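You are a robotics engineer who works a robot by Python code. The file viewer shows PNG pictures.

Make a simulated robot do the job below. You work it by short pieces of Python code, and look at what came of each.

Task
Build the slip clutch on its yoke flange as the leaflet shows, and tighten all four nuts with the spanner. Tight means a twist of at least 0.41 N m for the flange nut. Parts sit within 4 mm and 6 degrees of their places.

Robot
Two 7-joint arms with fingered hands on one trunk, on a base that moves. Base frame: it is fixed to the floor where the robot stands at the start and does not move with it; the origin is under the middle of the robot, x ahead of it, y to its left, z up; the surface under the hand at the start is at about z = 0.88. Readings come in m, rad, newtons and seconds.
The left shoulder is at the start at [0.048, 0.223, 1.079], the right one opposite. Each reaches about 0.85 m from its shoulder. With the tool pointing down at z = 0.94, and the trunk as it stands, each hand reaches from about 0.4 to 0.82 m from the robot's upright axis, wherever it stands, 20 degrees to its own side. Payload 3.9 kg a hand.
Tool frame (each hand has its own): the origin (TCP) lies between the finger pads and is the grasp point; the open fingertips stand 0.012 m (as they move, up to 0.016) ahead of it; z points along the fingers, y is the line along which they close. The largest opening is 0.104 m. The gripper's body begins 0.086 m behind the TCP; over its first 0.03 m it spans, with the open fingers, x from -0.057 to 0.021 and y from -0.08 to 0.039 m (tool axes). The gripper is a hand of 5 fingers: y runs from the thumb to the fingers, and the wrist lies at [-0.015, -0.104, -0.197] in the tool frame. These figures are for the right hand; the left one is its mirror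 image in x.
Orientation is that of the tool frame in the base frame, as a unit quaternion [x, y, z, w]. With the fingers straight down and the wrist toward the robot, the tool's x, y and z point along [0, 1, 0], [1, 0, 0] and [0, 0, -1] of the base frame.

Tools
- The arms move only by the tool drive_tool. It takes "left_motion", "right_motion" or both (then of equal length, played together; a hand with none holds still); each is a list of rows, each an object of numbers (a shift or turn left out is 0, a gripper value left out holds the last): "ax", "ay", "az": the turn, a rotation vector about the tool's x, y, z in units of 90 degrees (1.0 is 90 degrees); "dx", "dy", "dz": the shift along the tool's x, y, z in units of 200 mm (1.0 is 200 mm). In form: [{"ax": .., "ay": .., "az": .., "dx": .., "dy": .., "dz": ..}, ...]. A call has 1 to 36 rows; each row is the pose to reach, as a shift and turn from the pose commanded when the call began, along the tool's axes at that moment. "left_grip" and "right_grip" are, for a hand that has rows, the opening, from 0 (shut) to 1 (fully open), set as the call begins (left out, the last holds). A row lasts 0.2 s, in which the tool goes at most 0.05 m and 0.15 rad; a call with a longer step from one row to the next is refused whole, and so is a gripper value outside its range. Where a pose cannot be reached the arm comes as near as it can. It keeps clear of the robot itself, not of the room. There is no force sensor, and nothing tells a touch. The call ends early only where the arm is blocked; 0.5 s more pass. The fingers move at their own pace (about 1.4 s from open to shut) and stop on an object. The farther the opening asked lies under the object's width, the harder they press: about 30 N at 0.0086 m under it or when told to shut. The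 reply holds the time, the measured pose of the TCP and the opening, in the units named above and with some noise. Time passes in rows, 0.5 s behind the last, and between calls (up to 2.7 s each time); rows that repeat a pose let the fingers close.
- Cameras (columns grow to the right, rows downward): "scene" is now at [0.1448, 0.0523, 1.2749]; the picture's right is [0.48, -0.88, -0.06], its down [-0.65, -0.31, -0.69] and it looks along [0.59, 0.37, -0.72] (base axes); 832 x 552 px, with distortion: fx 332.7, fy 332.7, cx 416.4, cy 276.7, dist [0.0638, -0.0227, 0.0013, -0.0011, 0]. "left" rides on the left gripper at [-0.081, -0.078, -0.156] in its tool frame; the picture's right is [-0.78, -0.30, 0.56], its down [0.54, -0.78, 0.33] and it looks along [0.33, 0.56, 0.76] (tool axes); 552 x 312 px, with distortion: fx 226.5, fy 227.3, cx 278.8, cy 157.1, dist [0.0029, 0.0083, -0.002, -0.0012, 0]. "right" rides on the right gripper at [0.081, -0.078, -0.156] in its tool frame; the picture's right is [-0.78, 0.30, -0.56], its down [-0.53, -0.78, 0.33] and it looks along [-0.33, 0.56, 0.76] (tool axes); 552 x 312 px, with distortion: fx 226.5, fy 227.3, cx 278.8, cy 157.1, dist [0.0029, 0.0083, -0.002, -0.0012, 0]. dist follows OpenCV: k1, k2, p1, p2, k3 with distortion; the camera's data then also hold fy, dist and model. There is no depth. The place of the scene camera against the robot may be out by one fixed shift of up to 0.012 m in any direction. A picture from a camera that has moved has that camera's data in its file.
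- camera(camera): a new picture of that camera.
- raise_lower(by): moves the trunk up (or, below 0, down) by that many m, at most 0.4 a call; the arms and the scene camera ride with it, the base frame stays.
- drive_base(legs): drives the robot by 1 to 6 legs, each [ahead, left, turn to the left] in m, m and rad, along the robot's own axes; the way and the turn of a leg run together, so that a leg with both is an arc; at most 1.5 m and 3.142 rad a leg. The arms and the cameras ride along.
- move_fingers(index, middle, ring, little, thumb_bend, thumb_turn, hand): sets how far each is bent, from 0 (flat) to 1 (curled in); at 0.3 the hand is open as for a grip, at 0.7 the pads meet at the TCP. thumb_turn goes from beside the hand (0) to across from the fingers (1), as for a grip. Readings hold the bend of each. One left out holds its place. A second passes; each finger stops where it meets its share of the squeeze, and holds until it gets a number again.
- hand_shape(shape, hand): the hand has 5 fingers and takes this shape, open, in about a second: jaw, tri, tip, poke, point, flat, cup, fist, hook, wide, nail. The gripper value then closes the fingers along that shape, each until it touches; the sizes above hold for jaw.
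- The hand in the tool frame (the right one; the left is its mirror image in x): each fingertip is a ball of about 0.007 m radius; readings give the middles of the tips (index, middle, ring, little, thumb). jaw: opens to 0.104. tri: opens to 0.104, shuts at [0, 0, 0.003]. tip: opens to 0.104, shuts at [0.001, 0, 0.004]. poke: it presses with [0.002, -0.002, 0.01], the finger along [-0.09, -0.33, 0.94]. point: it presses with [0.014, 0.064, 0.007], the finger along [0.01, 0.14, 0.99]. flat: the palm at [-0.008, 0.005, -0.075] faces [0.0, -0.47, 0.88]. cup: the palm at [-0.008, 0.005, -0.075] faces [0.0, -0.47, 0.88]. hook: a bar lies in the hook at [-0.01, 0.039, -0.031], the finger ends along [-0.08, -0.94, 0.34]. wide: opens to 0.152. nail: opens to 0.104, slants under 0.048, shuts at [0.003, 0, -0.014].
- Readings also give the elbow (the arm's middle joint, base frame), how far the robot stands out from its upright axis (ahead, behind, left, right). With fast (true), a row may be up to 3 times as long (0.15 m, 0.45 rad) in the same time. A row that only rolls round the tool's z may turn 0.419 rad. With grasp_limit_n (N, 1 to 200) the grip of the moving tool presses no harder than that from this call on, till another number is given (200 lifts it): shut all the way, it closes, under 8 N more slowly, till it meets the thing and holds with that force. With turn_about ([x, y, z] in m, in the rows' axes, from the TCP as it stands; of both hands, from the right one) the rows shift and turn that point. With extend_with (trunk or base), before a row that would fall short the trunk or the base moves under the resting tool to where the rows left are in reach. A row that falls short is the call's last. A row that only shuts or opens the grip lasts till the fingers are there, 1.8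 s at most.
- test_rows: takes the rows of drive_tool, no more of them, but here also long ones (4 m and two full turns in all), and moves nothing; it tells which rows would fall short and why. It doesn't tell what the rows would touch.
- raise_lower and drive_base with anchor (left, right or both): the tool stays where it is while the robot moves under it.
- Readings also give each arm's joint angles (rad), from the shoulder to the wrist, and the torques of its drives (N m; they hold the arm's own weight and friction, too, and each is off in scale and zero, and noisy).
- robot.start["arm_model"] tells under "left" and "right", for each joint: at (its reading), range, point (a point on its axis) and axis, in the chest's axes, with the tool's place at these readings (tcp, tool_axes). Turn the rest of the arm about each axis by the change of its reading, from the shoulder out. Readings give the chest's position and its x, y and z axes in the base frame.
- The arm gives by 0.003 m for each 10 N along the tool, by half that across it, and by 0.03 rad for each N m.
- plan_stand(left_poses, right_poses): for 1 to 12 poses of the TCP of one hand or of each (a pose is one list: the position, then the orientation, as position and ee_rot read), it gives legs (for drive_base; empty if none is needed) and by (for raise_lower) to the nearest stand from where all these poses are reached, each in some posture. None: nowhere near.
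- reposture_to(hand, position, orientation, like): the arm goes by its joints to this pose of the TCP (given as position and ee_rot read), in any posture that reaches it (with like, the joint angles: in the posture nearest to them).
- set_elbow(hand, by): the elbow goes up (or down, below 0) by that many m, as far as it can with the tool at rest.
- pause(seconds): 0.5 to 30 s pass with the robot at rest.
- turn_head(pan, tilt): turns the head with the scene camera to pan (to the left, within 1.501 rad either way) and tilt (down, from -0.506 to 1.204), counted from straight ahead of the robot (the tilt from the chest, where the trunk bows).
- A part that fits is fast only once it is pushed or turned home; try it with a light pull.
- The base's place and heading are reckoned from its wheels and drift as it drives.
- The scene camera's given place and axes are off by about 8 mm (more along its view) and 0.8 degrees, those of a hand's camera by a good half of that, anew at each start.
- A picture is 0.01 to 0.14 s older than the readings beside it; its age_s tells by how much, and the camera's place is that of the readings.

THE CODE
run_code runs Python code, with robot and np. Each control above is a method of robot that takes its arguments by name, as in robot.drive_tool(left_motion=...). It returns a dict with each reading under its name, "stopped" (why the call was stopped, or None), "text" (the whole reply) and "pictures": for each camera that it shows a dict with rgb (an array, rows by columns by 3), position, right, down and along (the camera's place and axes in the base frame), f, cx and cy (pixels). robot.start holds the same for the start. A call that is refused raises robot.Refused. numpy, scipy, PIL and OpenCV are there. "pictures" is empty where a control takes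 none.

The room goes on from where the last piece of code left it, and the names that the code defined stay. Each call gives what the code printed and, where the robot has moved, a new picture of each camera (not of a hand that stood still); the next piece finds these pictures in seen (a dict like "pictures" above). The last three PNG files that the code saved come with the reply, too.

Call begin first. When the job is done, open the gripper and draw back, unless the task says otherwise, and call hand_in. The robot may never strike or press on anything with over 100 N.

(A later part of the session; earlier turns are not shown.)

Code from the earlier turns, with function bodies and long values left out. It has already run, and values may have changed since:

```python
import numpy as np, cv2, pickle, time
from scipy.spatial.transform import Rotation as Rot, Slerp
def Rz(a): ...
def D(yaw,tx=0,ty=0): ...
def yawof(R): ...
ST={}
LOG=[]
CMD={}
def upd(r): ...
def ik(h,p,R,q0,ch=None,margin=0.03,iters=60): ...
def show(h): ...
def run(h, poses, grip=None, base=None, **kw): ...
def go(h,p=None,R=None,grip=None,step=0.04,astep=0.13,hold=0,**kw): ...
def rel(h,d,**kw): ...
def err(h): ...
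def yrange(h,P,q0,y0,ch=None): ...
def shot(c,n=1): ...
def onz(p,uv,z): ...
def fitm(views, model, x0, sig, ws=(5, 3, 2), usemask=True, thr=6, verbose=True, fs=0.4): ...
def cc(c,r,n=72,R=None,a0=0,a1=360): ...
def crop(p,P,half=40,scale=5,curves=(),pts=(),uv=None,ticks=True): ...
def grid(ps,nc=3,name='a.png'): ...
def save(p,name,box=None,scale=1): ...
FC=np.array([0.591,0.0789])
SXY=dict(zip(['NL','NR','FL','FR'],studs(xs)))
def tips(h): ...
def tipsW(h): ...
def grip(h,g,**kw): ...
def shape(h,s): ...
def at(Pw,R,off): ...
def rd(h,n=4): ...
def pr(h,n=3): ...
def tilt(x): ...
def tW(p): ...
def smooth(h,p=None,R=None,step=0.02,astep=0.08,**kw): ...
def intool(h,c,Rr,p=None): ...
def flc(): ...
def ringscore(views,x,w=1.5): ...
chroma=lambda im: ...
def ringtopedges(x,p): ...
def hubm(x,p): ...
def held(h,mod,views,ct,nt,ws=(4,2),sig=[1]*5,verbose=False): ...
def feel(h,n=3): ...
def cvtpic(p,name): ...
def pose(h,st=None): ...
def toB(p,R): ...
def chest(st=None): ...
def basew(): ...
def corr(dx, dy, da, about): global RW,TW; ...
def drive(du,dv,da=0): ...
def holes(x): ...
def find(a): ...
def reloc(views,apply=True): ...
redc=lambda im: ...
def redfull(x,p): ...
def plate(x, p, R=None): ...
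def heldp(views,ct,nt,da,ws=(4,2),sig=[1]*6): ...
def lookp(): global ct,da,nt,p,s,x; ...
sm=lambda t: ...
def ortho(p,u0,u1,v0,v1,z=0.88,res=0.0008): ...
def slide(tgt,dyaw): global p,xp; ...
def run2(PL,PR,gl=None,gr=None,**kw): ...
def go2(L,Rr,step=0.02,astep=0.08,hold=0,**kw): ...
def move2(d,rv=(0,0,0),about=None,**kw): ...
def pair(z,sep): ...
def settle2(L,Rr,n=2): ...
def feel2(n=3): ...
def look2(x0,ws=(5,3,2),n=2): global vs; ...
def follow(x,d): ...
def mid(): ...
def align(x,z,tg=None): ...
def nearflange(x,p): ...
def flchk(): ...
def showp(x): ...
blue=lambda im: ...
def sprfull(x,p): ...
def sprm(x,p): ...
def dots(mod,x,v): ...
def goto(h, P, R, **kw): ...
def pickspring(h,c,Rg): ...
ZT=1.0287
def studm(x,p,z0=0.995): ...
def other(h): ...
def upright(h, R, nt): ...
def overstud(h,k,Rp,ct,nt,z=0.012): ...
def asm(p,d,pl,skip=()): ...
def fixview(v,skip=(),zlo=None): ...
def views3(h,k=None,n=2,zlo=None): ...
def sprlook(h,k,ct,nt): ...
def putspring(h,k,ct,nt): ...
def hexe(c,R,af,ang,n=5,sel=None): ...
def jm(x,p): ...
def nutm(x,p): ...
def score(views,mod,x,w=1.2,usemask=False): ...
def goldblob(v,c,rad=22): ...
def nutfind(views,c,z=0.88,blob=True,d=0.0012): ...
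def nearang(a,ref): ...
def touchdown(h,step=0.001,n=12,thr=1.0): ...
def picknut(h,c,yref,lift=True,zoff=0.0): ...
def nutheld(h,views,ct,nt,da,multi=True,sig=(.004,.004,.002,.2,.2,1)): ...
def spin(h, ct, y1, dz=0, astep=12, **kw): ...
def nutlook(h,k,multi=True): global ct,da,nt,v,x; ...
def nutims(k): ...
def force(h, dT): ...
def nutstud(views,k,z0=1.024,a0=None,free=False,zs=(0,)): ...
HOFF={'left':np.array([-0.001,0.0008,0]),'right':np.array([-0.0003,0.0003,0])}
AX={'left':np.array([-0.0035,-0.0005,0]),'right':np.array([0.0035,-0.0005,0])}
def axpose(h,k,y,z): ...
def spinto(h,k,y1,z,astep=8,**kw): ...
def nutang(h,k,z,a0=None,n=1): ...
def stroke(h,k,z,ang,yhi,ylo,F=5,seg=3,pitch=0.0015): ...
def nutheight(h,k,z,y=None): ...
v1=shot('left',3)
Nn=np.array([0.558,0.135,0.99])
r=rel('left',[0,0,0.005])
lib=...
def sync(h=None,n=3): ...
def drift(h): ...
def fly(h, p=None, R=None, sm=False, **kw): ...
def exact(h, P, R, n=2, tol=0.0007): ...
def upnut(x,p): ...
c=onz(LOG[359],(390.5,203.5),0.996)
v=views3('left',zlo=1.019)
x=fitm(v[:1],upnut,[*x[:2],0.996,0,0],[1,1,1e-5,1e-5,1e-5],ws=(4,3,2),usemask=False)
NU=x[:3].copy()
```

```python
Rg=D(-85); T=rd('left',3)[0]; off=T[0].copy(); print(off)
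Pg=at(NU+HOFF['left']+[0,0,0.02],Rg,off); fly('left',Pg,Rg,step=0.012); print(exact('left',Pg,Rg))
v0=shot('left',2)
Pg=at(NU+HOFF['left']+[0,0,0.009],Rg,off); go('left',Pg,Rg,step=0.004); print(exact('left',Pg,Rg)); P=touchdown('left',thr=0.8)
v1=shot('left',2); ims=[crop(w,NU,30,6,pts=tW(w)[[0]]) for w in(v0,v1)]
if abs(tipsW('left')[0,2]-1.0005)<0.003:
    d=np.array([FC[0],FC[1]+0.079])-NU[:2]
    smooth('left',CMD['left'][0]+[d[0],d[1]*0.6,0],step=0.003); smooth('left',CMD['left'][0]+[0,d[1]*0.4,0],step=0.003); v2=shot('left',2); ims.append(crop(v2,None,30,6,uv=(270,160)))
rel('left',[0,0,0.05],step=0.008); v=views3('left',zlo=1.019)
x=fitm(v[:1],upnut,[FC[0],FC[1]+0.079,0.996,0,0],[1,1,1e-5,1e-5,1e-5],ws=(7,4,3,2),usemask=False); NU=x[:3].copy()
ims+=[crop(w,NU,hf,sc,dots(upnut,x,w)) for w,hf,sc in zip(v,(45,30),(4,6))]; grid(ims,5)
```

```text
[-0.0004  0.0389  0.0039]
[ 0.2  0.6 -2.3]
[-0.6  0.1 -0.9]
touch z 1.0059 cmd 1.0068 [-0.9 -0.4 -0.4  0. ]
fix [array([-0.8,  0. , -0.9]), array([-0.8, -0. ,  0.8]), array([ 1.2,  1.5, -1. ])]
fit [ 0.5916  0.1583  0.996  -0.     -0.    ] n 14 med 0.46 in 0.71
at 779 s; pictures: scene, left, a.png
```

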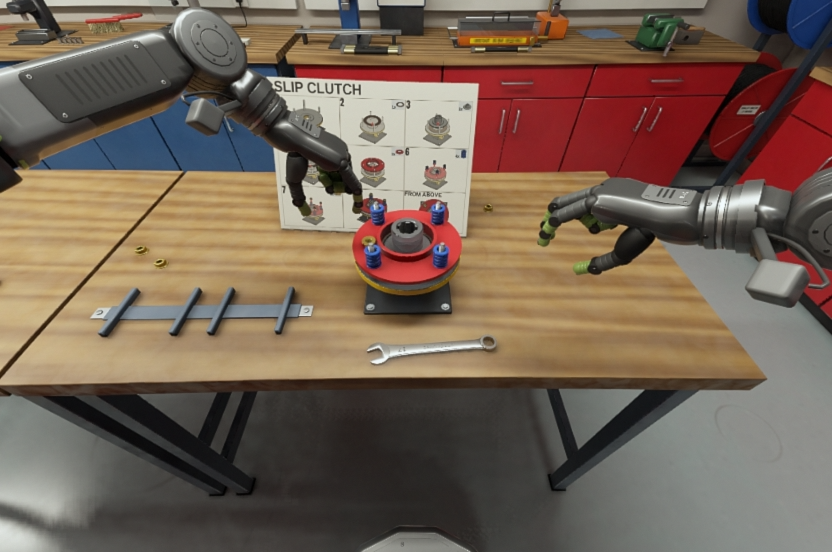

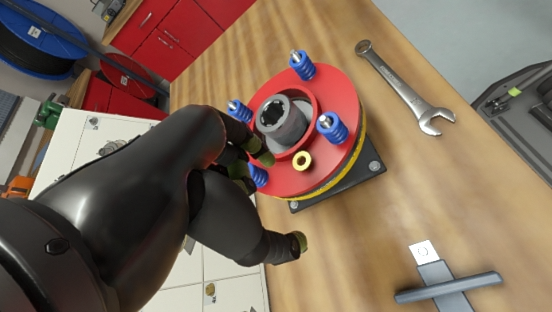

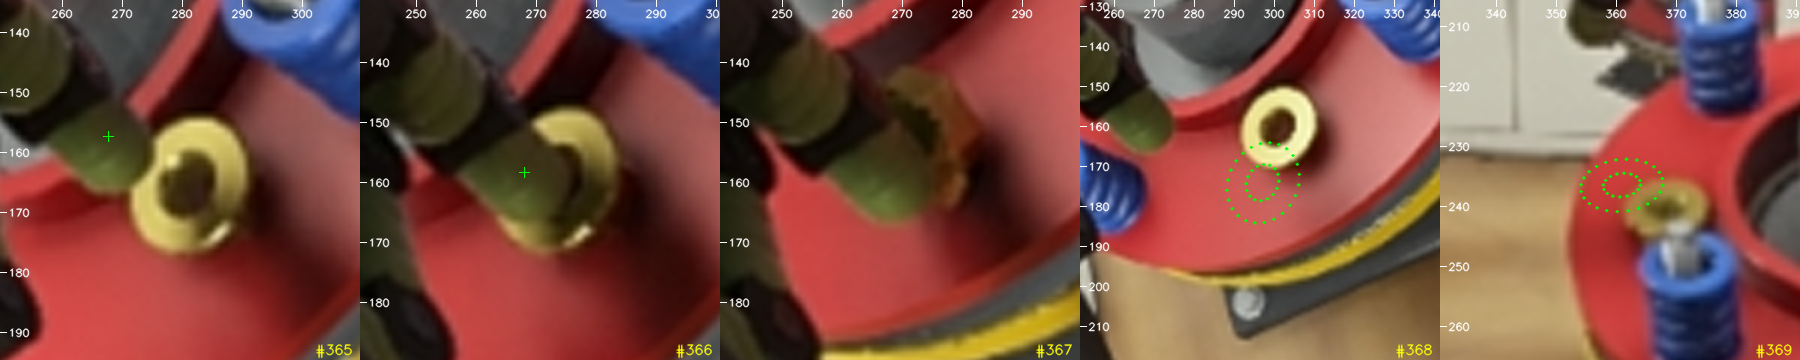

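```python
c=onz(v[0],(300.3,160.3),0.996); x=fitm(v[:1],upnut,[*c,0,0],[1,1,1e-5,1e-5,1e-5],ws=(3,2),usemask=False); NU=x[:3].copy(); n_=(NU[:2]-FC)*1000; print(n_,np.linalg.norm(n_))
def clear(n_,th,balls):
    d=np.array([np.cos(np.radians(th)),np.sin(np.radians(th))]); out=[]
    for t,hh,r in balls:   # along, height over plate, radius
        q=n_+t*d; rr=np.linalg.norm(q)
        out.append(np.hypot(max(rr-51.8,0),max(hh-13.4,0))-r)
        for k in('NL','FL'):
            ds=np.linalg.norm(q-(SXY[k]-FC)*1000); out.append(np.hypot(max(ds-13,0),max(hh-31.5,0))-r); out.append(np.hypot(max(ds-4.8,0),max(hh-42,0))-r)
    return min(out)
nailb=[(23,8,7),(32,10,7),(41,12,7),(50,22,7),(56,32,8),(-24,8,8.5),(-35,10,8.5),(-48,13,9),(-48,25,9),(-47,38,9)]
tipb=[(23,7.5,7),(30,20,7),(36,32,7),(41,45,8),(-24,8,8.5),(-32,17,8.5),(-38,25,9),(-45,36,9),(-50,46,10)]
for nm,b in(('nail',nailb),('tip',tipb)): print(nm,[(th,round(clear(n_,th,b),1)) for th in range(-30,65,5)])
for cand in((-5,72),(0,72),(0,78),(-6,78)): print(cand,[(nm,max((round(clear(np.array(cand),th,b),1),th) for th in range(-40,60,5))) for nm,b in(('nail',nailb),('tip',tipb))])
```

```text
fit [ 0.5819  0.1449  0.996  -0.     -0.    ] n 40 med 0.21 in 1.00
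[-9.0508 65.9658] 66.58384728037544
nail [(-30, np.float64(-6.2)), (-25, np.float64(-2.7)), (-20, np.float64(-6.5)), (-15, np.float64(-7.5)), (-10, np.float64(-7.5)), (-5, np.float64(-7.5)), (0, np.float64(-9.0)), (5, np.float64(-9.0)), (10, np.float64(-9.0)), (15, np.float64(-9.0)), (20, np.float64(-9.0)), (25, np.float64(-9.0)), (30, np.float64(-8.3)), (35, np.float64(-4.2)), (40, np.float64(-3.9)), (45, np.float64(-7.2)), (50, np.float64(-9.0)), (55, np.float64(-9.0)), (60, np.float64(-9.0))]
tip [(-30, np.float64(-3.3)), (-25, np.float64(-1.3)), (-20, np.float64(0.6)), (-15, np.float64(1.4)), (-10, np.float64(-1.9)), (-5, np.float64(-4.9)), (0, np.float64(-7.8)), (5, np.float64(-9.0)), (10, np.float64(-9.0)), (15, np.float64(-9.0)), (20, np.float64(-9.0)), (25, np.float64(-8.8)), (30, np.float64(-6.2)), (35, np.float64(-3.2)), (40, np.float64(-2.8)), (45, np.float64(-4.8)), (50, np.float64(-6.8)), (55, np.float64(-8.5)), (60, np.float64(-8.5))]
(-5, 72) [('nail', (np.float64(-2.5), 40)), ('tip', (np.float64(6.4), -20))]
(0, 72) [('nail', (np.float64(-2.7), 35)), ('tip', (np.float64(3.8), -30))]
(0, 78) [('nail', (np.float64(1.3), 0)), ('tip', (np.float64(7.0), -5))]
(-6, 78) [('nail', (np.float64(1.4), 0)), ('tip', (np.float64(10.1), -10))]
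at 779 s; pictures: none, as the robot has not moved
```

```python
def dragnut(tg):
    global NU,v,x
    T=rd('left',3)[0]; off=T[0]+[0,0,0]
    Pg=at(NU+HOFF['left']+[0.0,0,0.02],Rg,off); fly('left',Pg,Rg,step=0.012)
    Pg=at(NU+HOFF['left']+[0.0,0,0.009],Rg,off); go('left',Pg,Rg,step=0.004); print(exact('left',Pg,Rg)); P=touchdown('left',thr=2.6)
    v1=shot('left',2); ims=[crop(v1,None,30,5,uv=(270,160))]; d=np.array(tg)-NU[:2]
    for i in range(3):
        smooth('left',CMD['left'][0]+[d[0]/3,d[1]/3,0],step=0.002); v2=shot('left',1); ims.append(crop(v2,None,30,5,uv=(270,160))); print(pose('left')[0]-P)
    rel('left',[0,0,0.008],step=0.002); rel('left',[0,0,0.04],step=0.01); v=views3('left',zlo=1.019)
    best=None
    for f in(1,0.6,0.3):
        x=fitm(v[:1],upnut,[*(NU[:2]+d*f),0.996,0,0],[1,1,1e-5,1e-5,1e-5],ws=(4,3,2),usemask=False,verbose=False); sc=score(v[:1],upnut,x)
        if best is None or sc>best[0]: best=(sc,x)
    x=best[1]; NU=x[:3].copy(); print((NU[:2]-FC)*1000,best[0])
    ims+=[crop(v[0],NU,37,4,dots(upnut,x,v[0]))]; grid(ims,5)
dragnut(FC+[-0.005,0.0795])
```

```text
[ 0.1 -0.3  0.1]
touch z 1.0032 cmd 0.9998 [-3.3 -0.1 -1.8 -0.2]
[-0.0011  0.0021 -0.0012]
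[ 0.0021  0.0085 -0.0025]
[ 0.0033  0.0132 -0.0014]
fix [array([-0.9,  1.1, -0.7]), array([-0.9, -0.1,  1. ]), array([ 1.5,  1.7, -0.9])]
[-5.6093 80.9093] 27.41567486566607
at 795 s; pictures: scene, left, a.png
```

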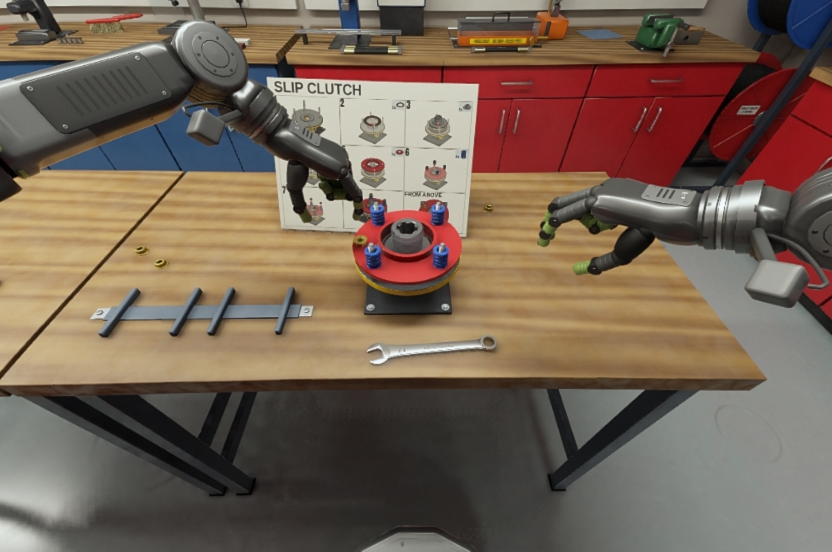

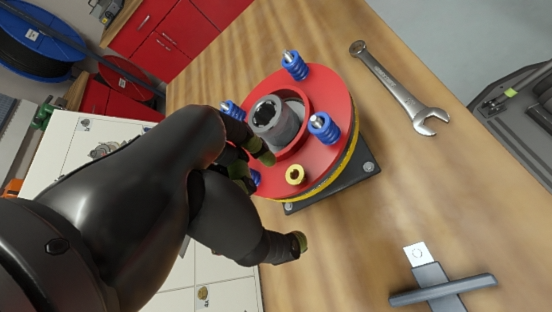

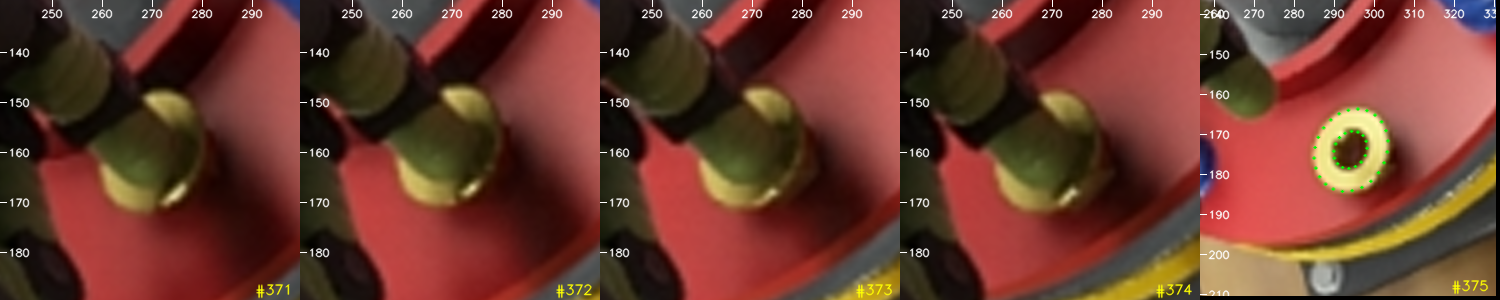

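```python
fly('left',(0.585,0.17,1.07),D(-45)); shape('left','nail'); grip('left',0.31,grasp_limit_n=4,hold=1)
Rg=D(-2); fly('left',at([*NU[:2],1.04],Rg,[-0.0033,-0.001,0]),Rg); print(exact('left',at([*NU[:2],1.03],Rg,[-0.0033,-0.001,0]),Rg))
v=shot('left',3); x=fitm([v],upnut,[*NU,0,0],[1,1,1e-5,1e-5,1e-5],ws=(4,3,2),usemask=False); ims=[crop(v,x[:3],37,4,dots(upnut,x,v))]
Pg=at([*x[:2],0.992],Rg,[-0.0033,-0.001,0]); go('left',Pg,Rg,step=0.006); print(exact('left',Pg,Rg))
v=shot('left',3); x=fitm([v],upnut,x,[1,1,1e-5,1e-5,1e-5],ws=(4,3,2),usemask=False); ims+=[crop(v,x[:3],37,4,dots(upnut,x,v))]
Pg=at([*x[:2],0.9835],Rg,[-0.0033,-0.001,0]); go('left',Pg,Rg,step=0.004); print(exact('left',Pg,Rg,n=1)); touchdown('left',thr=0.9)
v=shot('left',3); x=fitm([v],upnut,x,[1,1,1e-5,1e-5,1e-5],ws=(3,2),usemask=False); print(intool('left',x[:3],np.eye(3),v)[0]*1000); ims+=[crop(v,x[:3],37,4,dots(upnut,x,v))]
s=shot('right',3); ims+=[crop(s,x[:3],37,4)]
grid(ims,4); pr('left')
```

```text
[ 1.1 -1.1  0.1]
fit [ 0.5843  0.1609  0.996   0.     -0.    ] n 40 med 0.31 in 0.82
[ 0.3 -1.8  1.2]
fit [ 0.5845  0.161   0.996   0.     -0.    ] n 39 med 0.43 in 0.77
[-1.3  1.   1.4]
touch z 0.9827 cmd 0.9811 [-1.3 -0.6 -0.1 -0.4]
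fit [ 0.5853  0.1597  0.996   0.     -0.    ] n 40 med 0.38 in 0.70
[ -4.0238  -2.4042 -13.3093]
left p [0.5878 0.1636 0.9827] yaw -2.1 z [0.0016 0.0012] w 0.0319 tips [[-1.9, 23.5, -12.9], [8.4, -2.7, -47.1], [25.7, -7.3, -55.6], [-1.5, -24.0, -14.8]] err [0.9 0.4 1.6]
at 809 s; pictures: scene, left, a.png
```

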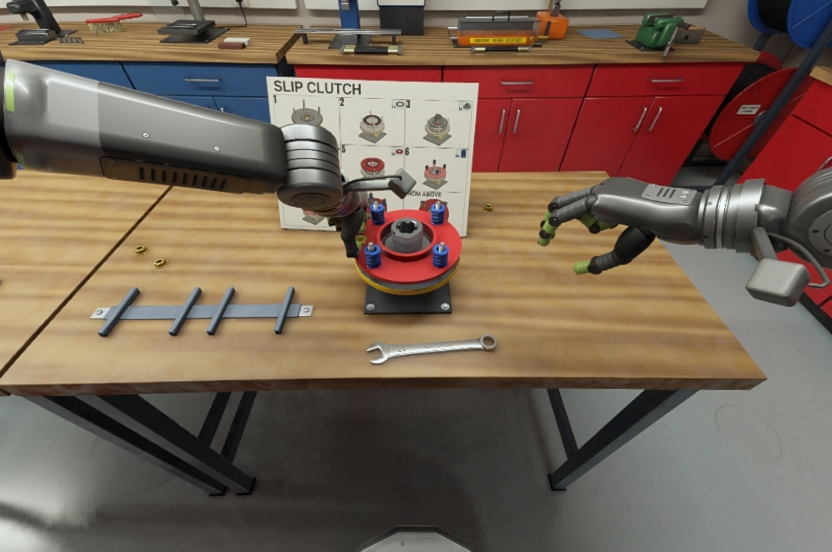

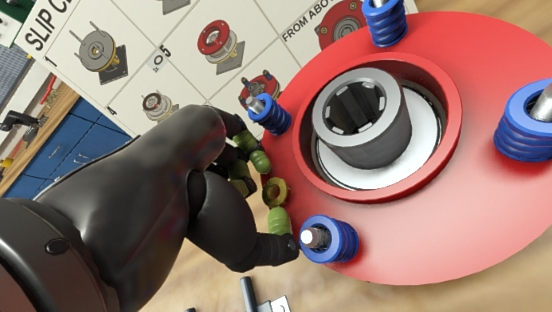

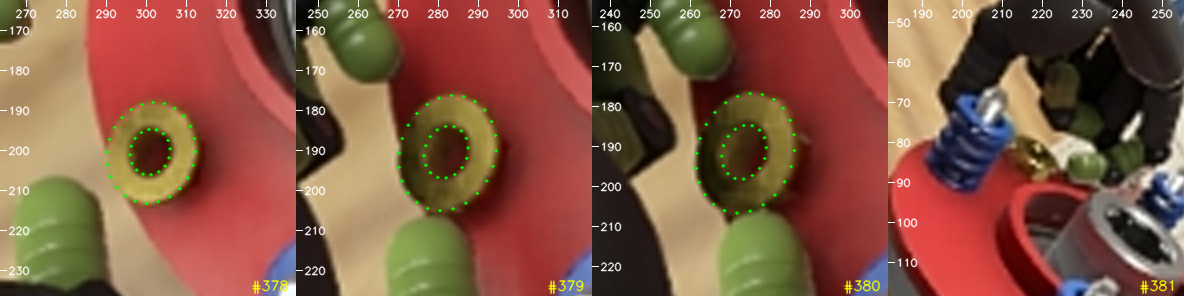

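```python
P0,T0=feel('left')
for i in range(5):
    rel('left',[-0.0003,-0.0002,-0.001]); P,T=feel('left',3); print(P,force('left',T-T0).round(1))
    if P[2]<0.9800 or force('left',T-T0)[2]>4: break
v=shot('left',3); x=fitm([v],upnut,x,[1,1,1e-5,1e-5,1e-5],ws=(3,2),usemask=False); print(intool('left',x[:3],np.eye(3),v)[0]*1000); ims=[crop(v,x[:3],30,5,dots(upnut,x,v))]
grip('left',0.0,grasp_limit_n=4,hold=4); pr('left',1); v=shot('left',3); ims+=[crop(v,x[:3],30,5)]
rel('left',[0,0,0.008],step=0.004); pr('left',1); v=shot('left',3); s=shot('right',3); ims+=[crop(v,x[:3]+[0,0,0.008],30,5),crop(s,x[:3]+[0,0,0.008],25,6)]
grid(ims,4)
```

```text
[0.5861 0.1634 0.9808] [ 1.2 -0.5 -1.8]
[0.5866 0.163  0.9803] [ 0.3 -0.1 -1. ]
[0.5874 0.1644 0.9799] [ 1.8 -1.  -1. ]
fit [ 0.5839  0.1606  0.996   0.     -0.    ] n 38 med 0.47 in 0.66
[ -3.9014  -3.3696 -16.1109]
left p [0.5873 0.1645 0.9797] yaw -2.1 z [0.0016 0.0012] w 0.0079 tips [[-3.9, 9.2, -13.8], [8.1, -3.7, -51.3], [24.4, -6.5, -58.2], [-2.8, -12.5, -14.5]] err [1.3 1.8 1.6]
left p [0.5866 0.1634 0.9875] yaw -2.1 z [0.0016 0.0012] w 0.0002 tips [[-4.4, 3.5, -13.5], [8.8, -3.4, -50.9], [24.4, -6.5, -58.2], [-2.6, -8.1, -16.0]] err [0.6 0.7 1.4]
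at 814 s; pictures: scene, left, a.png
```

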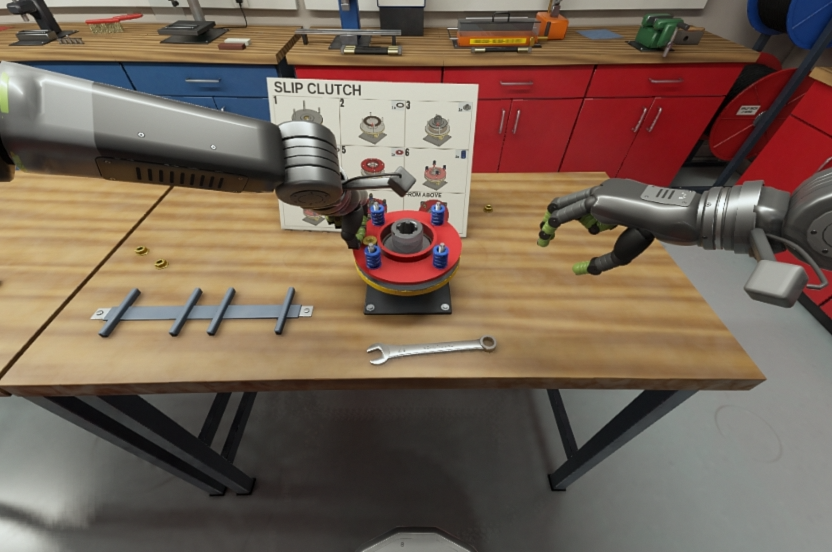

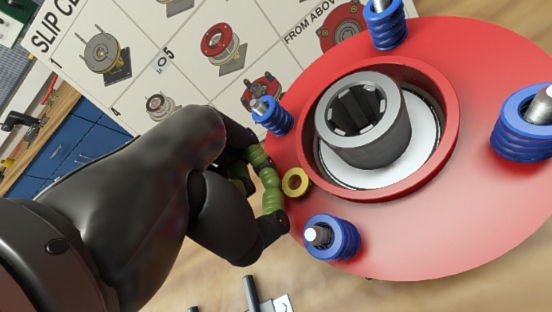

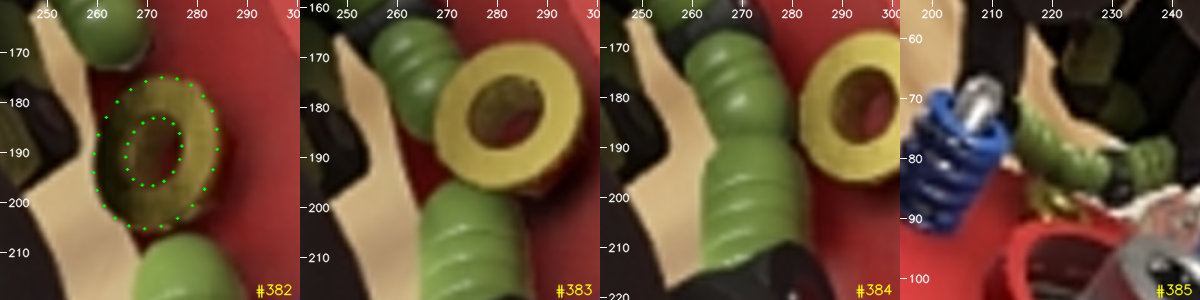

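```python
grip('left',0.2,hold=1); rel('left',[0,0.002,0.07],step=0.012)
fly('left',(0.55,0.36,1.08),D(-20)); fly('right',(0.45,-0.22,1.15),D(30,-10))
drive(0.02,0.12); vs=[shot('left',2),shot('right',2),shot('scene',2)]; reloc(vs); sync()
def picknut(h,c,yref,F=5):
    sx=-1 if h=='left' else 1
    grip(h,0.33,grasp_limit_n=F)
    fly(h,(c[0],c[1],0.96),D(yref)); fly(h,(c[0]-0.005,c[1]-sx*0.02,0.905),D(yref),step=0.02)
    v=shot(h,3); x=nutfind([v],c); ims=[crop(v,x[:3],25,6,dots(nutm,x,v))]
    Rg=D(nearang(x[5]*100,yref)); off=[sx*0.003,-0.001,0]
    Pg=at([*x[:2],0.884],Rg,off); fly(h,Pg,Rg,step=0.008); exact(h,Pg,Rg,1)
    v=shot(h,3); x=nutfind([v],x,blob=False); ims+=[crop(v,x[:3],37,4,dots(nutm,x,v),pts=tW(v)[[0,4]])]
    Rg=D(nearang(x[5]*100,yawof(Rg))); Pg=at([*x[:2],0.877],Rg,off); go(h,Pg,Rg,step=0.004); print(exact(h,Pg,Rg,2))
    P0,T0=feel(h)
    for i in range(9):
        rel(h,[0,0,-0.001]); P,T=feel(h,3)
        if (force(h,T-T0)[2]>2 and P[2]<0.8755) or P[2]<0.8725: break
    print('down',P,force(h,T-T0).round(1))
    grip(h,0.0,grasp_limit_n=F,hold=3); w=ST[h+'_width']; v=shot(h,2); ims+=[crop(v,x[:3],37,4)]
    rel(h,[0,0,0.032],step=0.008); v=shot(h,3); ims+=[crop(v,x[:3]+[0,0,0.03],37,4)]; print('w',w,ST[h+'_width'])
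    s=shot('scene',3); ims+=[crop(s,x[:3]+[0,0,0.03],25,6)]; grid(ims,5)
    return nutheld(h,[v],np.array([sx*0.004,-0.001,-0.008]),np.array([0,0,-1.]),0,sig=(.004,.004,.0005,.1,.1,1))
x,ct,nt,da=picknut('left',(0.641,0.579),-5)
```

```text
drive None [ 0.0531  0.1779 -0.003 ]
reloc mm [ 0.8677 -0.0789] deg -0.03114419056888871 [56, 111, 238] 0.24525431829960098
nut [ 0.6385  0.5781  0.88   -0.     -0.     -0.192 ] score 59
nut [ 0.639   0.5768  0.88   -0.     -0.     -0.1848] score 58
[-0.1 -0.3  0.1]
down [0.6421 0.5794 0.8722] [0.4 0.2 2.7]
w 0.0174 0.0172
nut [ 0.637   0.5772  0.9115  0.0473  0.0189 -0.1684] ct [-4.6 -2.2 -8. ] nt [-0.042  0.03 ] da 1.2 sc 45
at 834 s; pictures: scene, right, left, a.png
```

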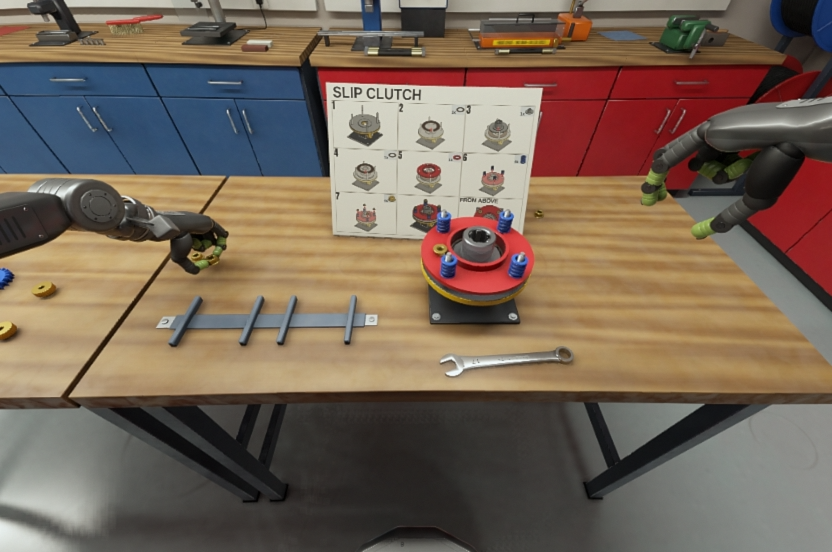

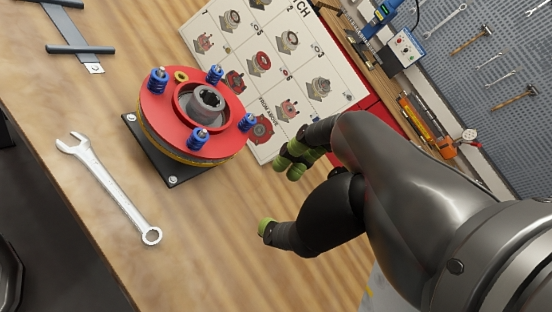

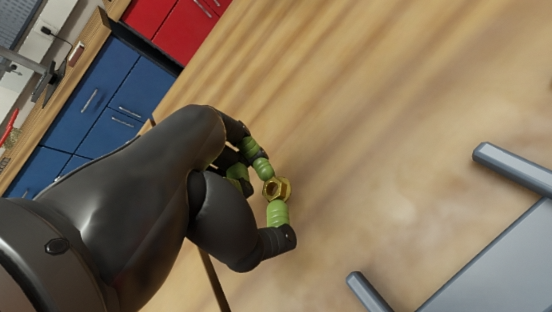

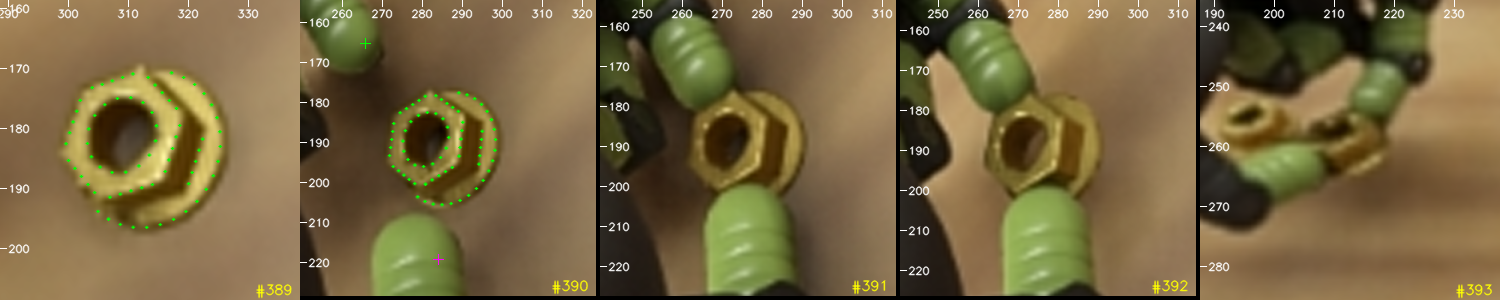

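```python
h='left'; k='NL'
print(yrange('left',(*SXY['NL'],1.02),ik('left',np.array([*SXY['NL'],1.02]),D(-20),ST['left_joint angles'])[0],-20))
fly(h,(0.60,0.40,1.06),sm=True,step=0.03)
Rp=D(15); fly(h,at([*SXY[k],1.06],Rp,ct),Rp,sm=True,step=0.03,astep=0.13); fly(h,at([*SXY[k],1.042],Rp,ct),Rp,step=0.008)
fly('right',(0.52,-0.07,1.07),D(55,-25)); show('right'); show('left')
def nutalign(h,k,gap=0.003):
    for it in range(4):
        e=nutlook(h,k)
        if it>0 and np.linalg.norm(e)<0.0007: break
        rel(h,[-e[0],-e[1],ZT+gap-x[2]],step=0.004)
    return e
nutalign(h,k); grid(nutims(k),3)
```

```text
[-170, 100]
right p [ 0.5196 -0.0683  1.0702] yaw 55.2 z [ 0.2435  0.3508 -0.9042] w 0.0418 q [ 0.72  1.12 -0.37  1.9   1.81 -1.03 -0.49] elb [ 0.176 -0.334  1.082]
left p [0.5353 0.1398 1.0347] yaw 14.6 z [ 0.0028 -0.     -1.    ] w 0.0171 q [ 2.09  0.09 -1.96  1.69  1.38 -1.34  1.87] elb [0.363 0.416 1.33 ]
fix [array([0.2, 1.8, 1.2]), array([-0.8,  0.2,  1.6]), array([0.4, 1.6, 1. ])]
nut [ 0.5358  0.1341  1.0425 -0.0121  0.0515  0.111 ] ct [-3.9 -0.4 -9. ] nt [-0.002  0.056] da -3.5 sc 93
off [0.5 0.5] gap 13.8
fix [array([0.2, 0.7, 1.3]), array([ 1.9, -1.1, -1.1]), array([0.2, 1.1, 0.2])]
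nut [0.5357 0.1334 1.0317 0.0425 0.0067 0.0888] ct [-4.9 -0.9 -7.3] nt [-0.044 -0.002] da -5.7 sc 83
off [ 0.4 -0.1] gap 3.0
at 845 s; pictures: scene, right, left, a.png
```

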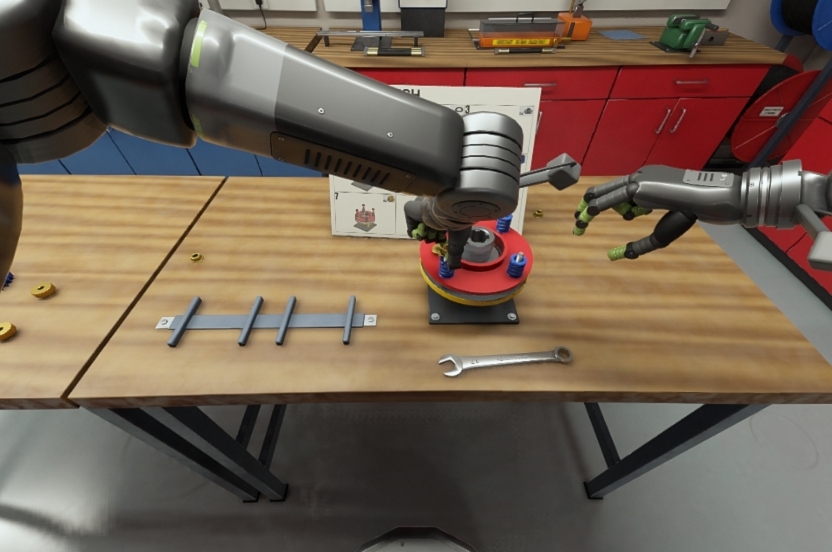

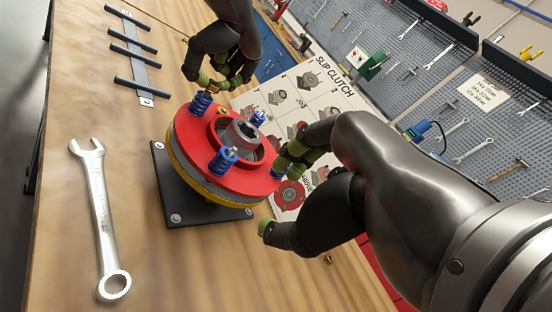

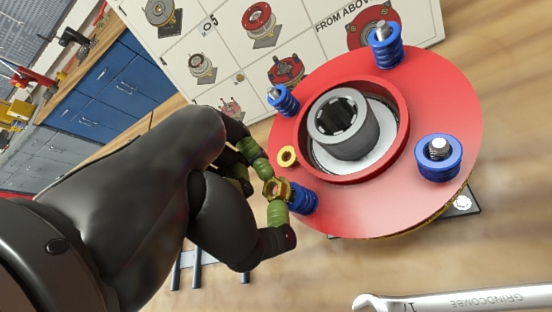

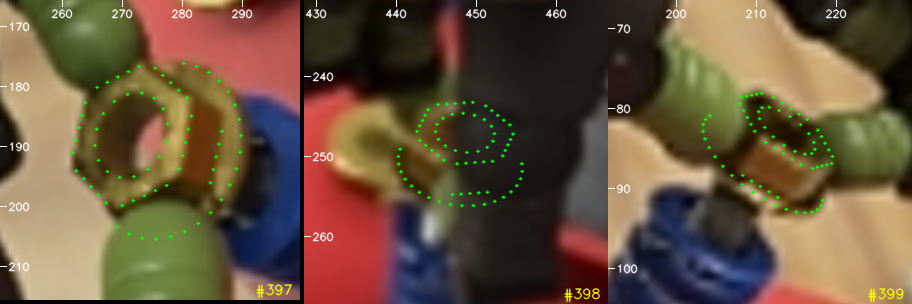

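```python
h='left';k='NL'
print(err(h)); e=nutlook(h,k); ims=nutims(k)+[crop(w,[*SXY[k],1.035],hf,sc) for w,hf,sc in zip(v,(25,19,19),(6,8,8))]; grid(ims,3); grid([v[0],v[2]],2,'b.png'); save(v[1],'c.png'); show(h); print(tips(h))
```

```text
(array([-0.135 ,  1.0051,  2.5606]), array([-0.0018, -0.1621, -0.3797]))
fix [array([0.2, 0.7, 1.3]), array([ 2.2, -1.2, -1.3]), array([0.3, 1.2, 0.1])]
nut [ 0.5364  0.1338  1.0311  0.0149 -0.0998  0.1057] ct [-4.7 -0.2 -6.6] nt [ 0.01  -0.097] da -4.0 sc 87
off [1.1 0.2] gap 2.4
left p [0.5356 0.1391 1.0257] yaw 14.6 z [ 0.0028 -0.     -1.    ] w 0.0171 q [ 2.07  0.08 -1.97  1.69  1.36 -1.34  1.89] elb [0.365 0.41  1.325]
[[-0.0029  0.0155 -0.0132]
 [ 0.0082 -0.003  -0.0541]
 [ 0.0252 -0.0064 -0.0611]
 [ 0.0375 -0.0068 -0.0668]
 [-0.0026 -0.0185 -0.0141]]
at 845 s; pictures: a.png, b.png, c.png
```

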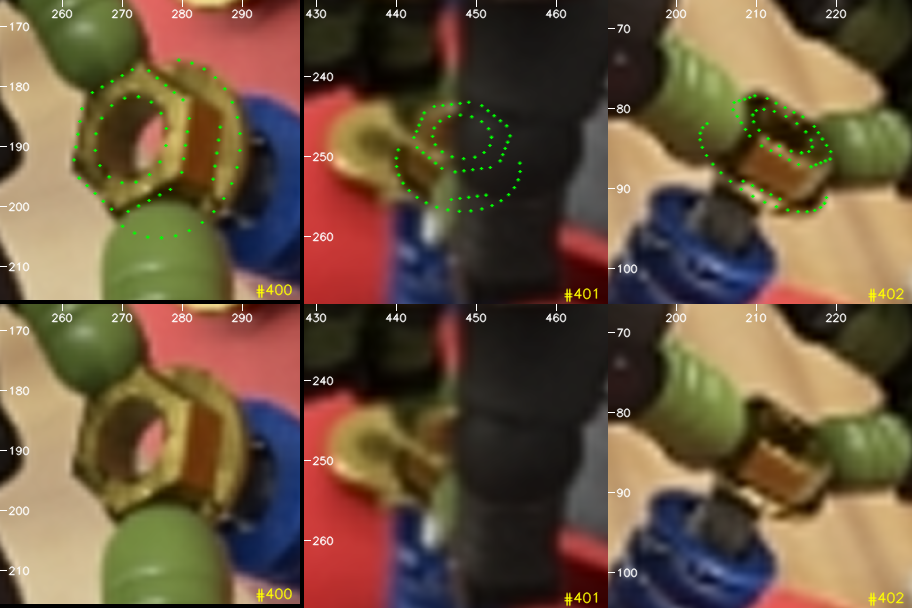

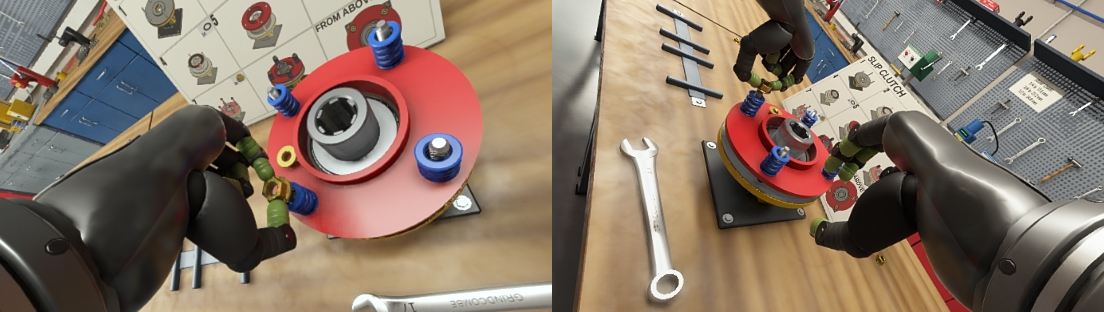

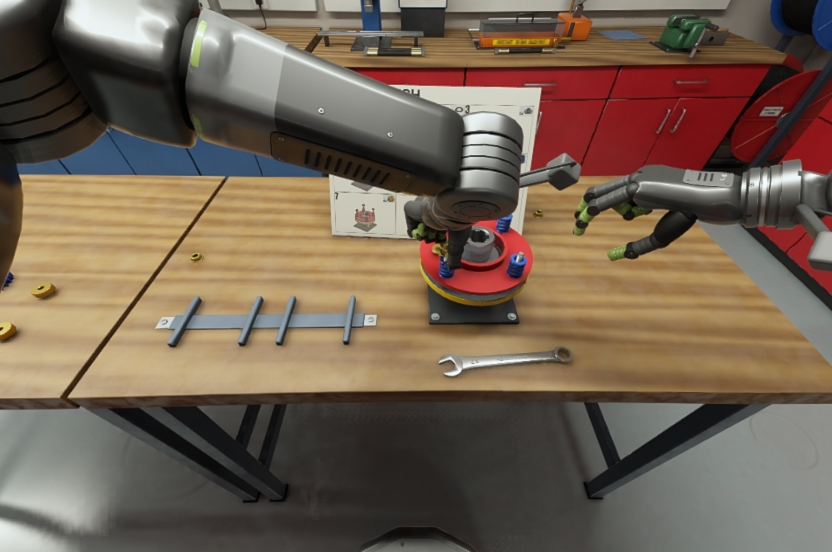

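```python
ct=np.array([-0.0048,-0.0006,-0.007]); nt=np.array([-0.01,-0.04,-1.]); 
P0,T0=feel(h,4)
rel(h,[-0.0005,0,-0.002],step=0.002)
for i in range(8):
    rel(h,[0,0,-0.001]); P,T=feel(h,3); F=force(h,T-T0); R=pose(h)[1]
    print(i,'nut',((P+R@ct-[*SXY[k],ZT])*1000).round(1),'F',F.round(1),(T-T0).round(2)[:4],'tips z',(tips(h)[[0,4],2]*1000).round(1))
    if F[2]>2.0 and i>0: break
e=nutlook(h,k); ims=nutims(k)+[crop(w,[*SXY[k],1.035],hf,sc) for w,hf,sc in zip(v,(25,19,19),(6,8,8))]; grid(ims,3)
```

```text
0 nut [ 2.1  0.8 -1.7] F [ 1.6 -1.1 -2.2] [0.98 0.49 0.14 0.29] tips z [-13.2 -14.1]
1 nut [ 1.8  0.7 -1.2] F [-0.6 -0.   0.5] [-0.13  0.27 -0.24 -0.18] tips z [-13.2 -14.1]
2 nut [-1.2  1.6 -2.7] F [ 0.4  0.  -1.5] [0.99 0.23 0.04 0.3 ] tips z [-13.2 -14.1]
3 nut [-1.2  1.6 -2.7] F [-0.2 -0.1 -0.4] [ 0.37  0.61 -0.08  0.25] tips z [-13.2 -14.1]
4 nut [-1.2  1.6 -2.8] F [-0.5  0.3  1.8] [-0.64  0.47 -0.55  0.64] tips z [-13.2 -14.1]
5 nut [-1.3  1.8 -3. ] F [ 0.8 -1.3  1.5] [-0.7   0.67 -0.94  0.93] tips z [-13.2 -15.2]
6 nut [-0.8  2.1 -4.3] F [ 1.3 -0.3  2.7] [-1.34 -0.29 -0.81  0.91] tips z [-14.2 -14.4]
fix [array([-1.2,  1.5,  1.1]), array([ 0.3, -0.3,  0.7]), array([ 1.8,  2.5, -1. ])]
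nut [0.5345 0.134  1.0251 0.0462 0.0728 0.1444] ct [-4.6 -1.8 -8.7] nt [-0.066  0.061] da -0.2 sc 92
off [-0.8  0.4] gap -3.6
at 849 s; pictures: scene, left, a.png
```

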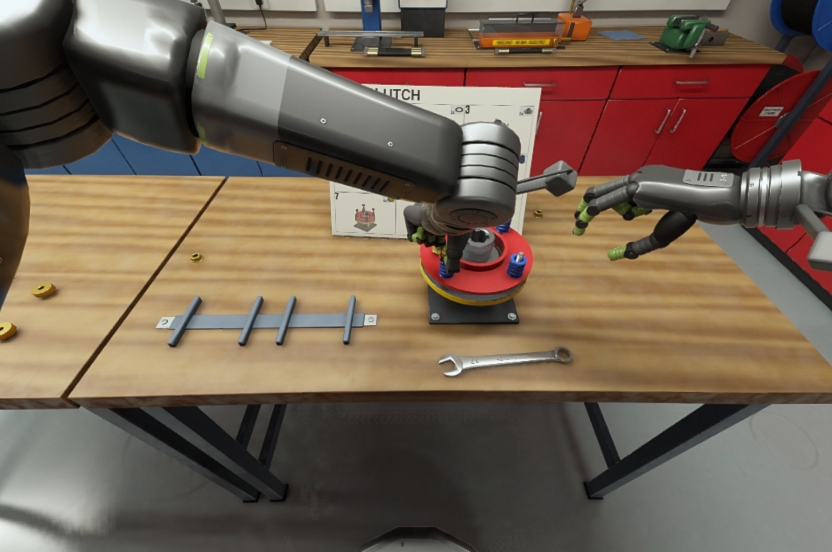

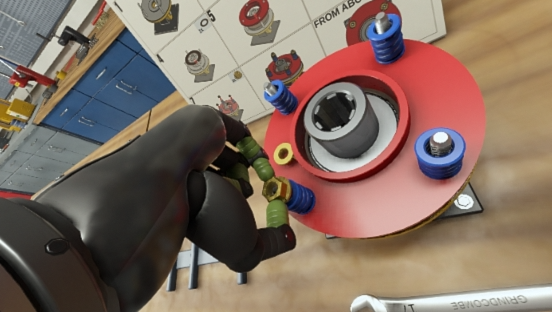

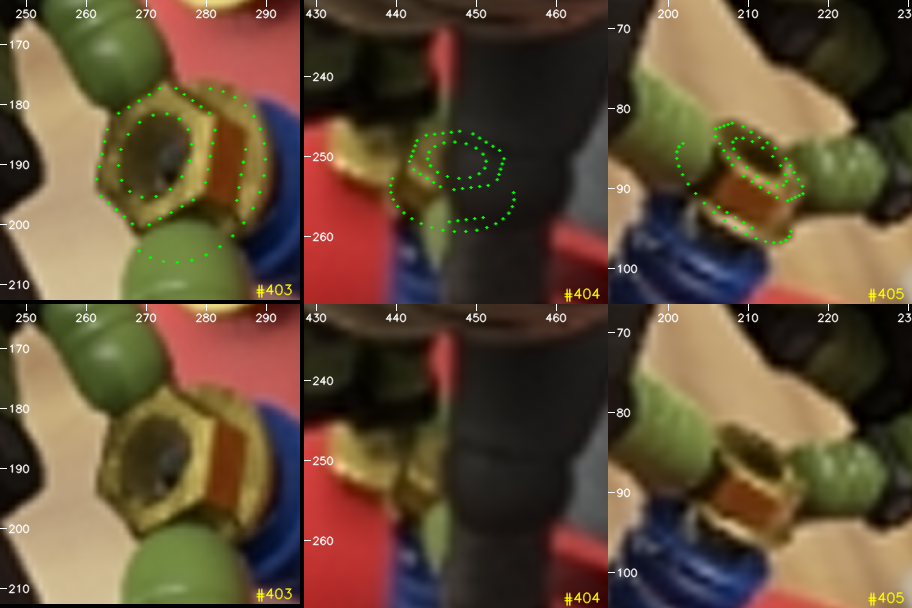

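```python
def axoff(h,k,ct,n=2):
    T,w,P,R=rd(h,n); return P+R@ct-[*SXY[k],0]-HOFF[h],yawof(R),w,T
def turnseg(h,k,ct,dy,zref=None,seg=20,gain=0.6,verbose=True,astep=8,dzdeg=0):
    n=int(np.ceil(abs(dy)/seg)); cor=np.zeros(3)
    for i in range(n):
        p0,R0=CMD[h]; c=p0+R0@ct; m=int(np.ceil(abs(dy/n)/astep)); ps=[]
        for j in range(1,m+1):
            R=Rz(dy/n*j/m)@R0; ps.append((c+cor*j/m+[0,0,-dzdeg*abs(dy/n)*j/m]-R@ct,R))
        r=run(h,ps)
        e,y,w,T=axoff(h,k,ct); cor=np.r_[-gain*np.clip(e[:2],-0.002,0.002),0]
        if verbose: print('yaw %.1f (cmd %.1f) off'%(y,yawof(CMD[h][1])),(e[:2]*1000).round(1),'z %.4f cmdz %.4f w %.4f'%(e[2],(CMD[h][0]+CMD[h][1]@ct)[2],w),'tips',(T[[0,4]]*1000).round(1).tolist())
        if r.get('bad') or np.linalg.norm(e[:2])>0.004: print('ABORT'); return False
    return True
print(err(h)); print(axoff(h,k,ct))
dzp=err(h)[0][2]/1000
if dzp>0.0015: rel(h,[0,0,dzp-0.0015])
turnseg(h,k,ct,-75,seg=15)
e=nutlook(h,k); ims=nutims(k)+[crop(w,[*SXY[k],1.035],hf,sc) for w,hf,sc in zip(v,(25,19,19),(6,8,8))]; grid(ims,3)
```

```text
(array([-1.33  ,  2.3343,  3.2606]), array([-0.1639, -0.1602, -0.3797]))
(array([-0.001 ,  0.0012,  1.0261]), np.float64(14.62044797349978), np.float64(0.0172), array([[-0.0034,  0.0155, -0.0142],
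       [ 0.0088, -0.0029, -0.0561],
       [ 0.0244, -0.0062, -0.0634],
       [ 0.0363, -0.0063, -0.0691],
       [-0.002 , -0.0188, -0.0144]]))
yaw -0.3 (cmd 0.0) off [0.2 1.1] z 1.0264 cmdz 1.0246 w 0.0175 tips [[-3.4, 15.5, -14.2], [-3.4, -17.9, -14.6]]
yaw -15.2 (cmd -15.0) off [0.3 1.2] z 1.0265 cmdz 1.0246 w 0.0165 tips [[-2.1, 15.0, -12.6], [-1.4, -17.6, -14.8]]
yaw -30.3 (cmd -30.0) off [-0.2  0.5] z 1.0265 cmdz 1.0246 w 0.0161 tips [[-2.1, 15.0, -12.6], [-1.4, -17.4, -14.8]]
yaw -45.2 (cmd -45.0) off [-1.2 -0.3] z 1.0265 cmdz 1.0246 w 0.0160 tips [[-2.1, 15.0, -12.6], [-2.5, -18.5, -14.1]]
yaw -60.4 (cmd -60.0) off [ 1.3 -0.3] z 1.0265 cmdz 1.0246 w 0.0160 tips [[-3.2, 14.6, -14.8], [-3.7, -17.9, -14.2]]
fix [array([ 3.2, -2.6, -3.2]), array([ 5.6, -2.8, -4.8]), array([0.7, 2.1, 0.5])]
nut [ 0.5325  0.1381  1.0306 -0.0373 -0.0079 -0.5168] ct [-3.7 -3.  -9.6] nt [ 0.013 -0.029] da 8.7 sc 78
off [-2.7  4.6] gap 1.9
at 854 s; pictures: scene, left, a.png
```

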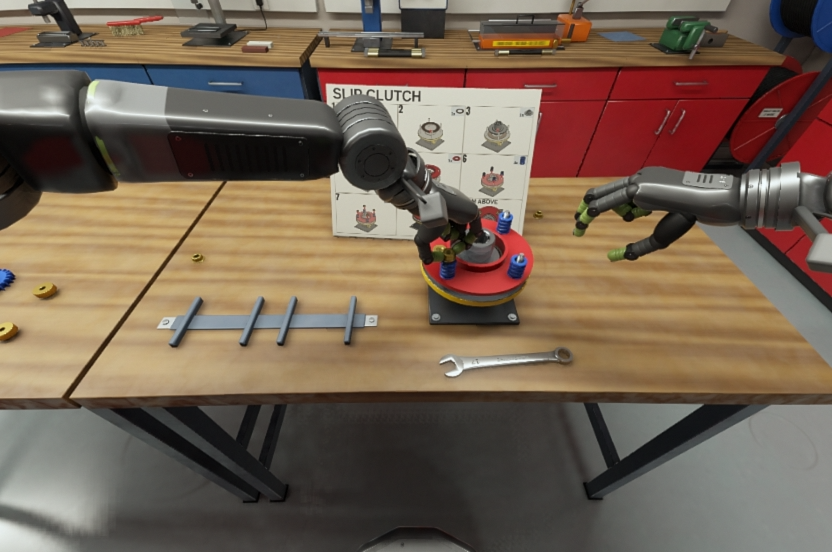

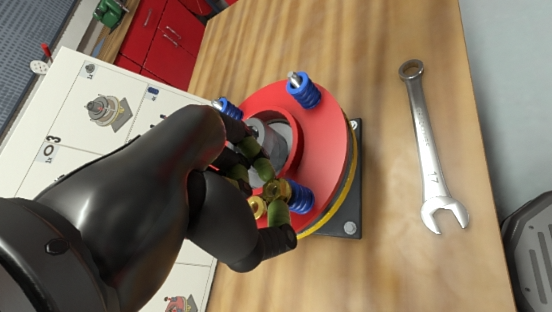

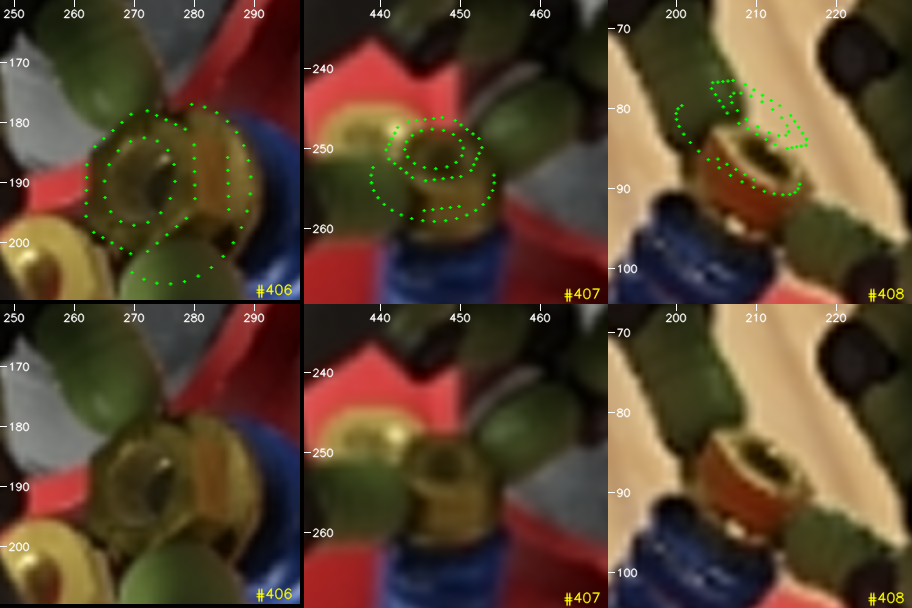

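```python
vr=[LOG[405],LOG[408]]
for i in range(3):
    ok=turnseg(h,k,ct,-30,seg=15)
    w=shot('right',4); fixview(w,zlo=1.019); vr.append(w)
    if not ok: break
grid([crop(w,None,18,10,uv=(208,92)) for w in vr],3); show(h); print(ST.get("left joints allow a turn about the tool's z of"))
```

```text
yaw -75.6 (cmd -75.0) off [0.2 1.6] z 1.0280 cmdz 1.0255 w 0.0161 tips [[-3.2, 14.6, -14.8], [-3.7, -17.9, -14.2]]
yaw -90.2 (cmd -90.0) off [-0.1 -0.1] z 1.0275 cmdz 1.0255 w 0.0160 tips [[-3.6, 14.6, -13.8], [-3.7, -17.9, -14.2]]
yaw -105.4 (cmd -105.0) off [0.4 0.6] z 1.0277 cmdz 1.0255 w 0.0159 tips [[-3.6, 14.6, -13.8], [-4.0, -17.7, -13.9]]
yaw -120.4 (cmd -120.0) off [1.8 0.3] z 1.0283 cmdz 1.0255 w 0.0159 tips [[-3.6, 14.6, -13.8], [-4.0, -17.7, -13.9]]
yaw -135.2 (cmd -135.0) off [1.3 0.8] z 1.0274 cmdz 1.0255 w 0.0162 tips [[-3.6, 14.6, -13.8], [-3.3, -18.2, -14.6]]
yaw -150.2 (cmd -150.0) off [ 1.8 -0.2] z 1.0271 cmdz 1.0255 w 0.0162 tips [[-3.6, 14.6, -13.8], [-3.2, -18.2, -13.4]]
left p [0.5353 0.1294 1.0175] yaw -150.2 z [ 0.0038 -0.0081 -1.    ] w 0.0162 q [ 1.62 -0.04 -1.49  0.73  2.16 -1.78 -1.76] elb [0.398 0.369 1.198]
[0.349, -4.538]
at 859 s; pictures: scene, left, a.png
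```

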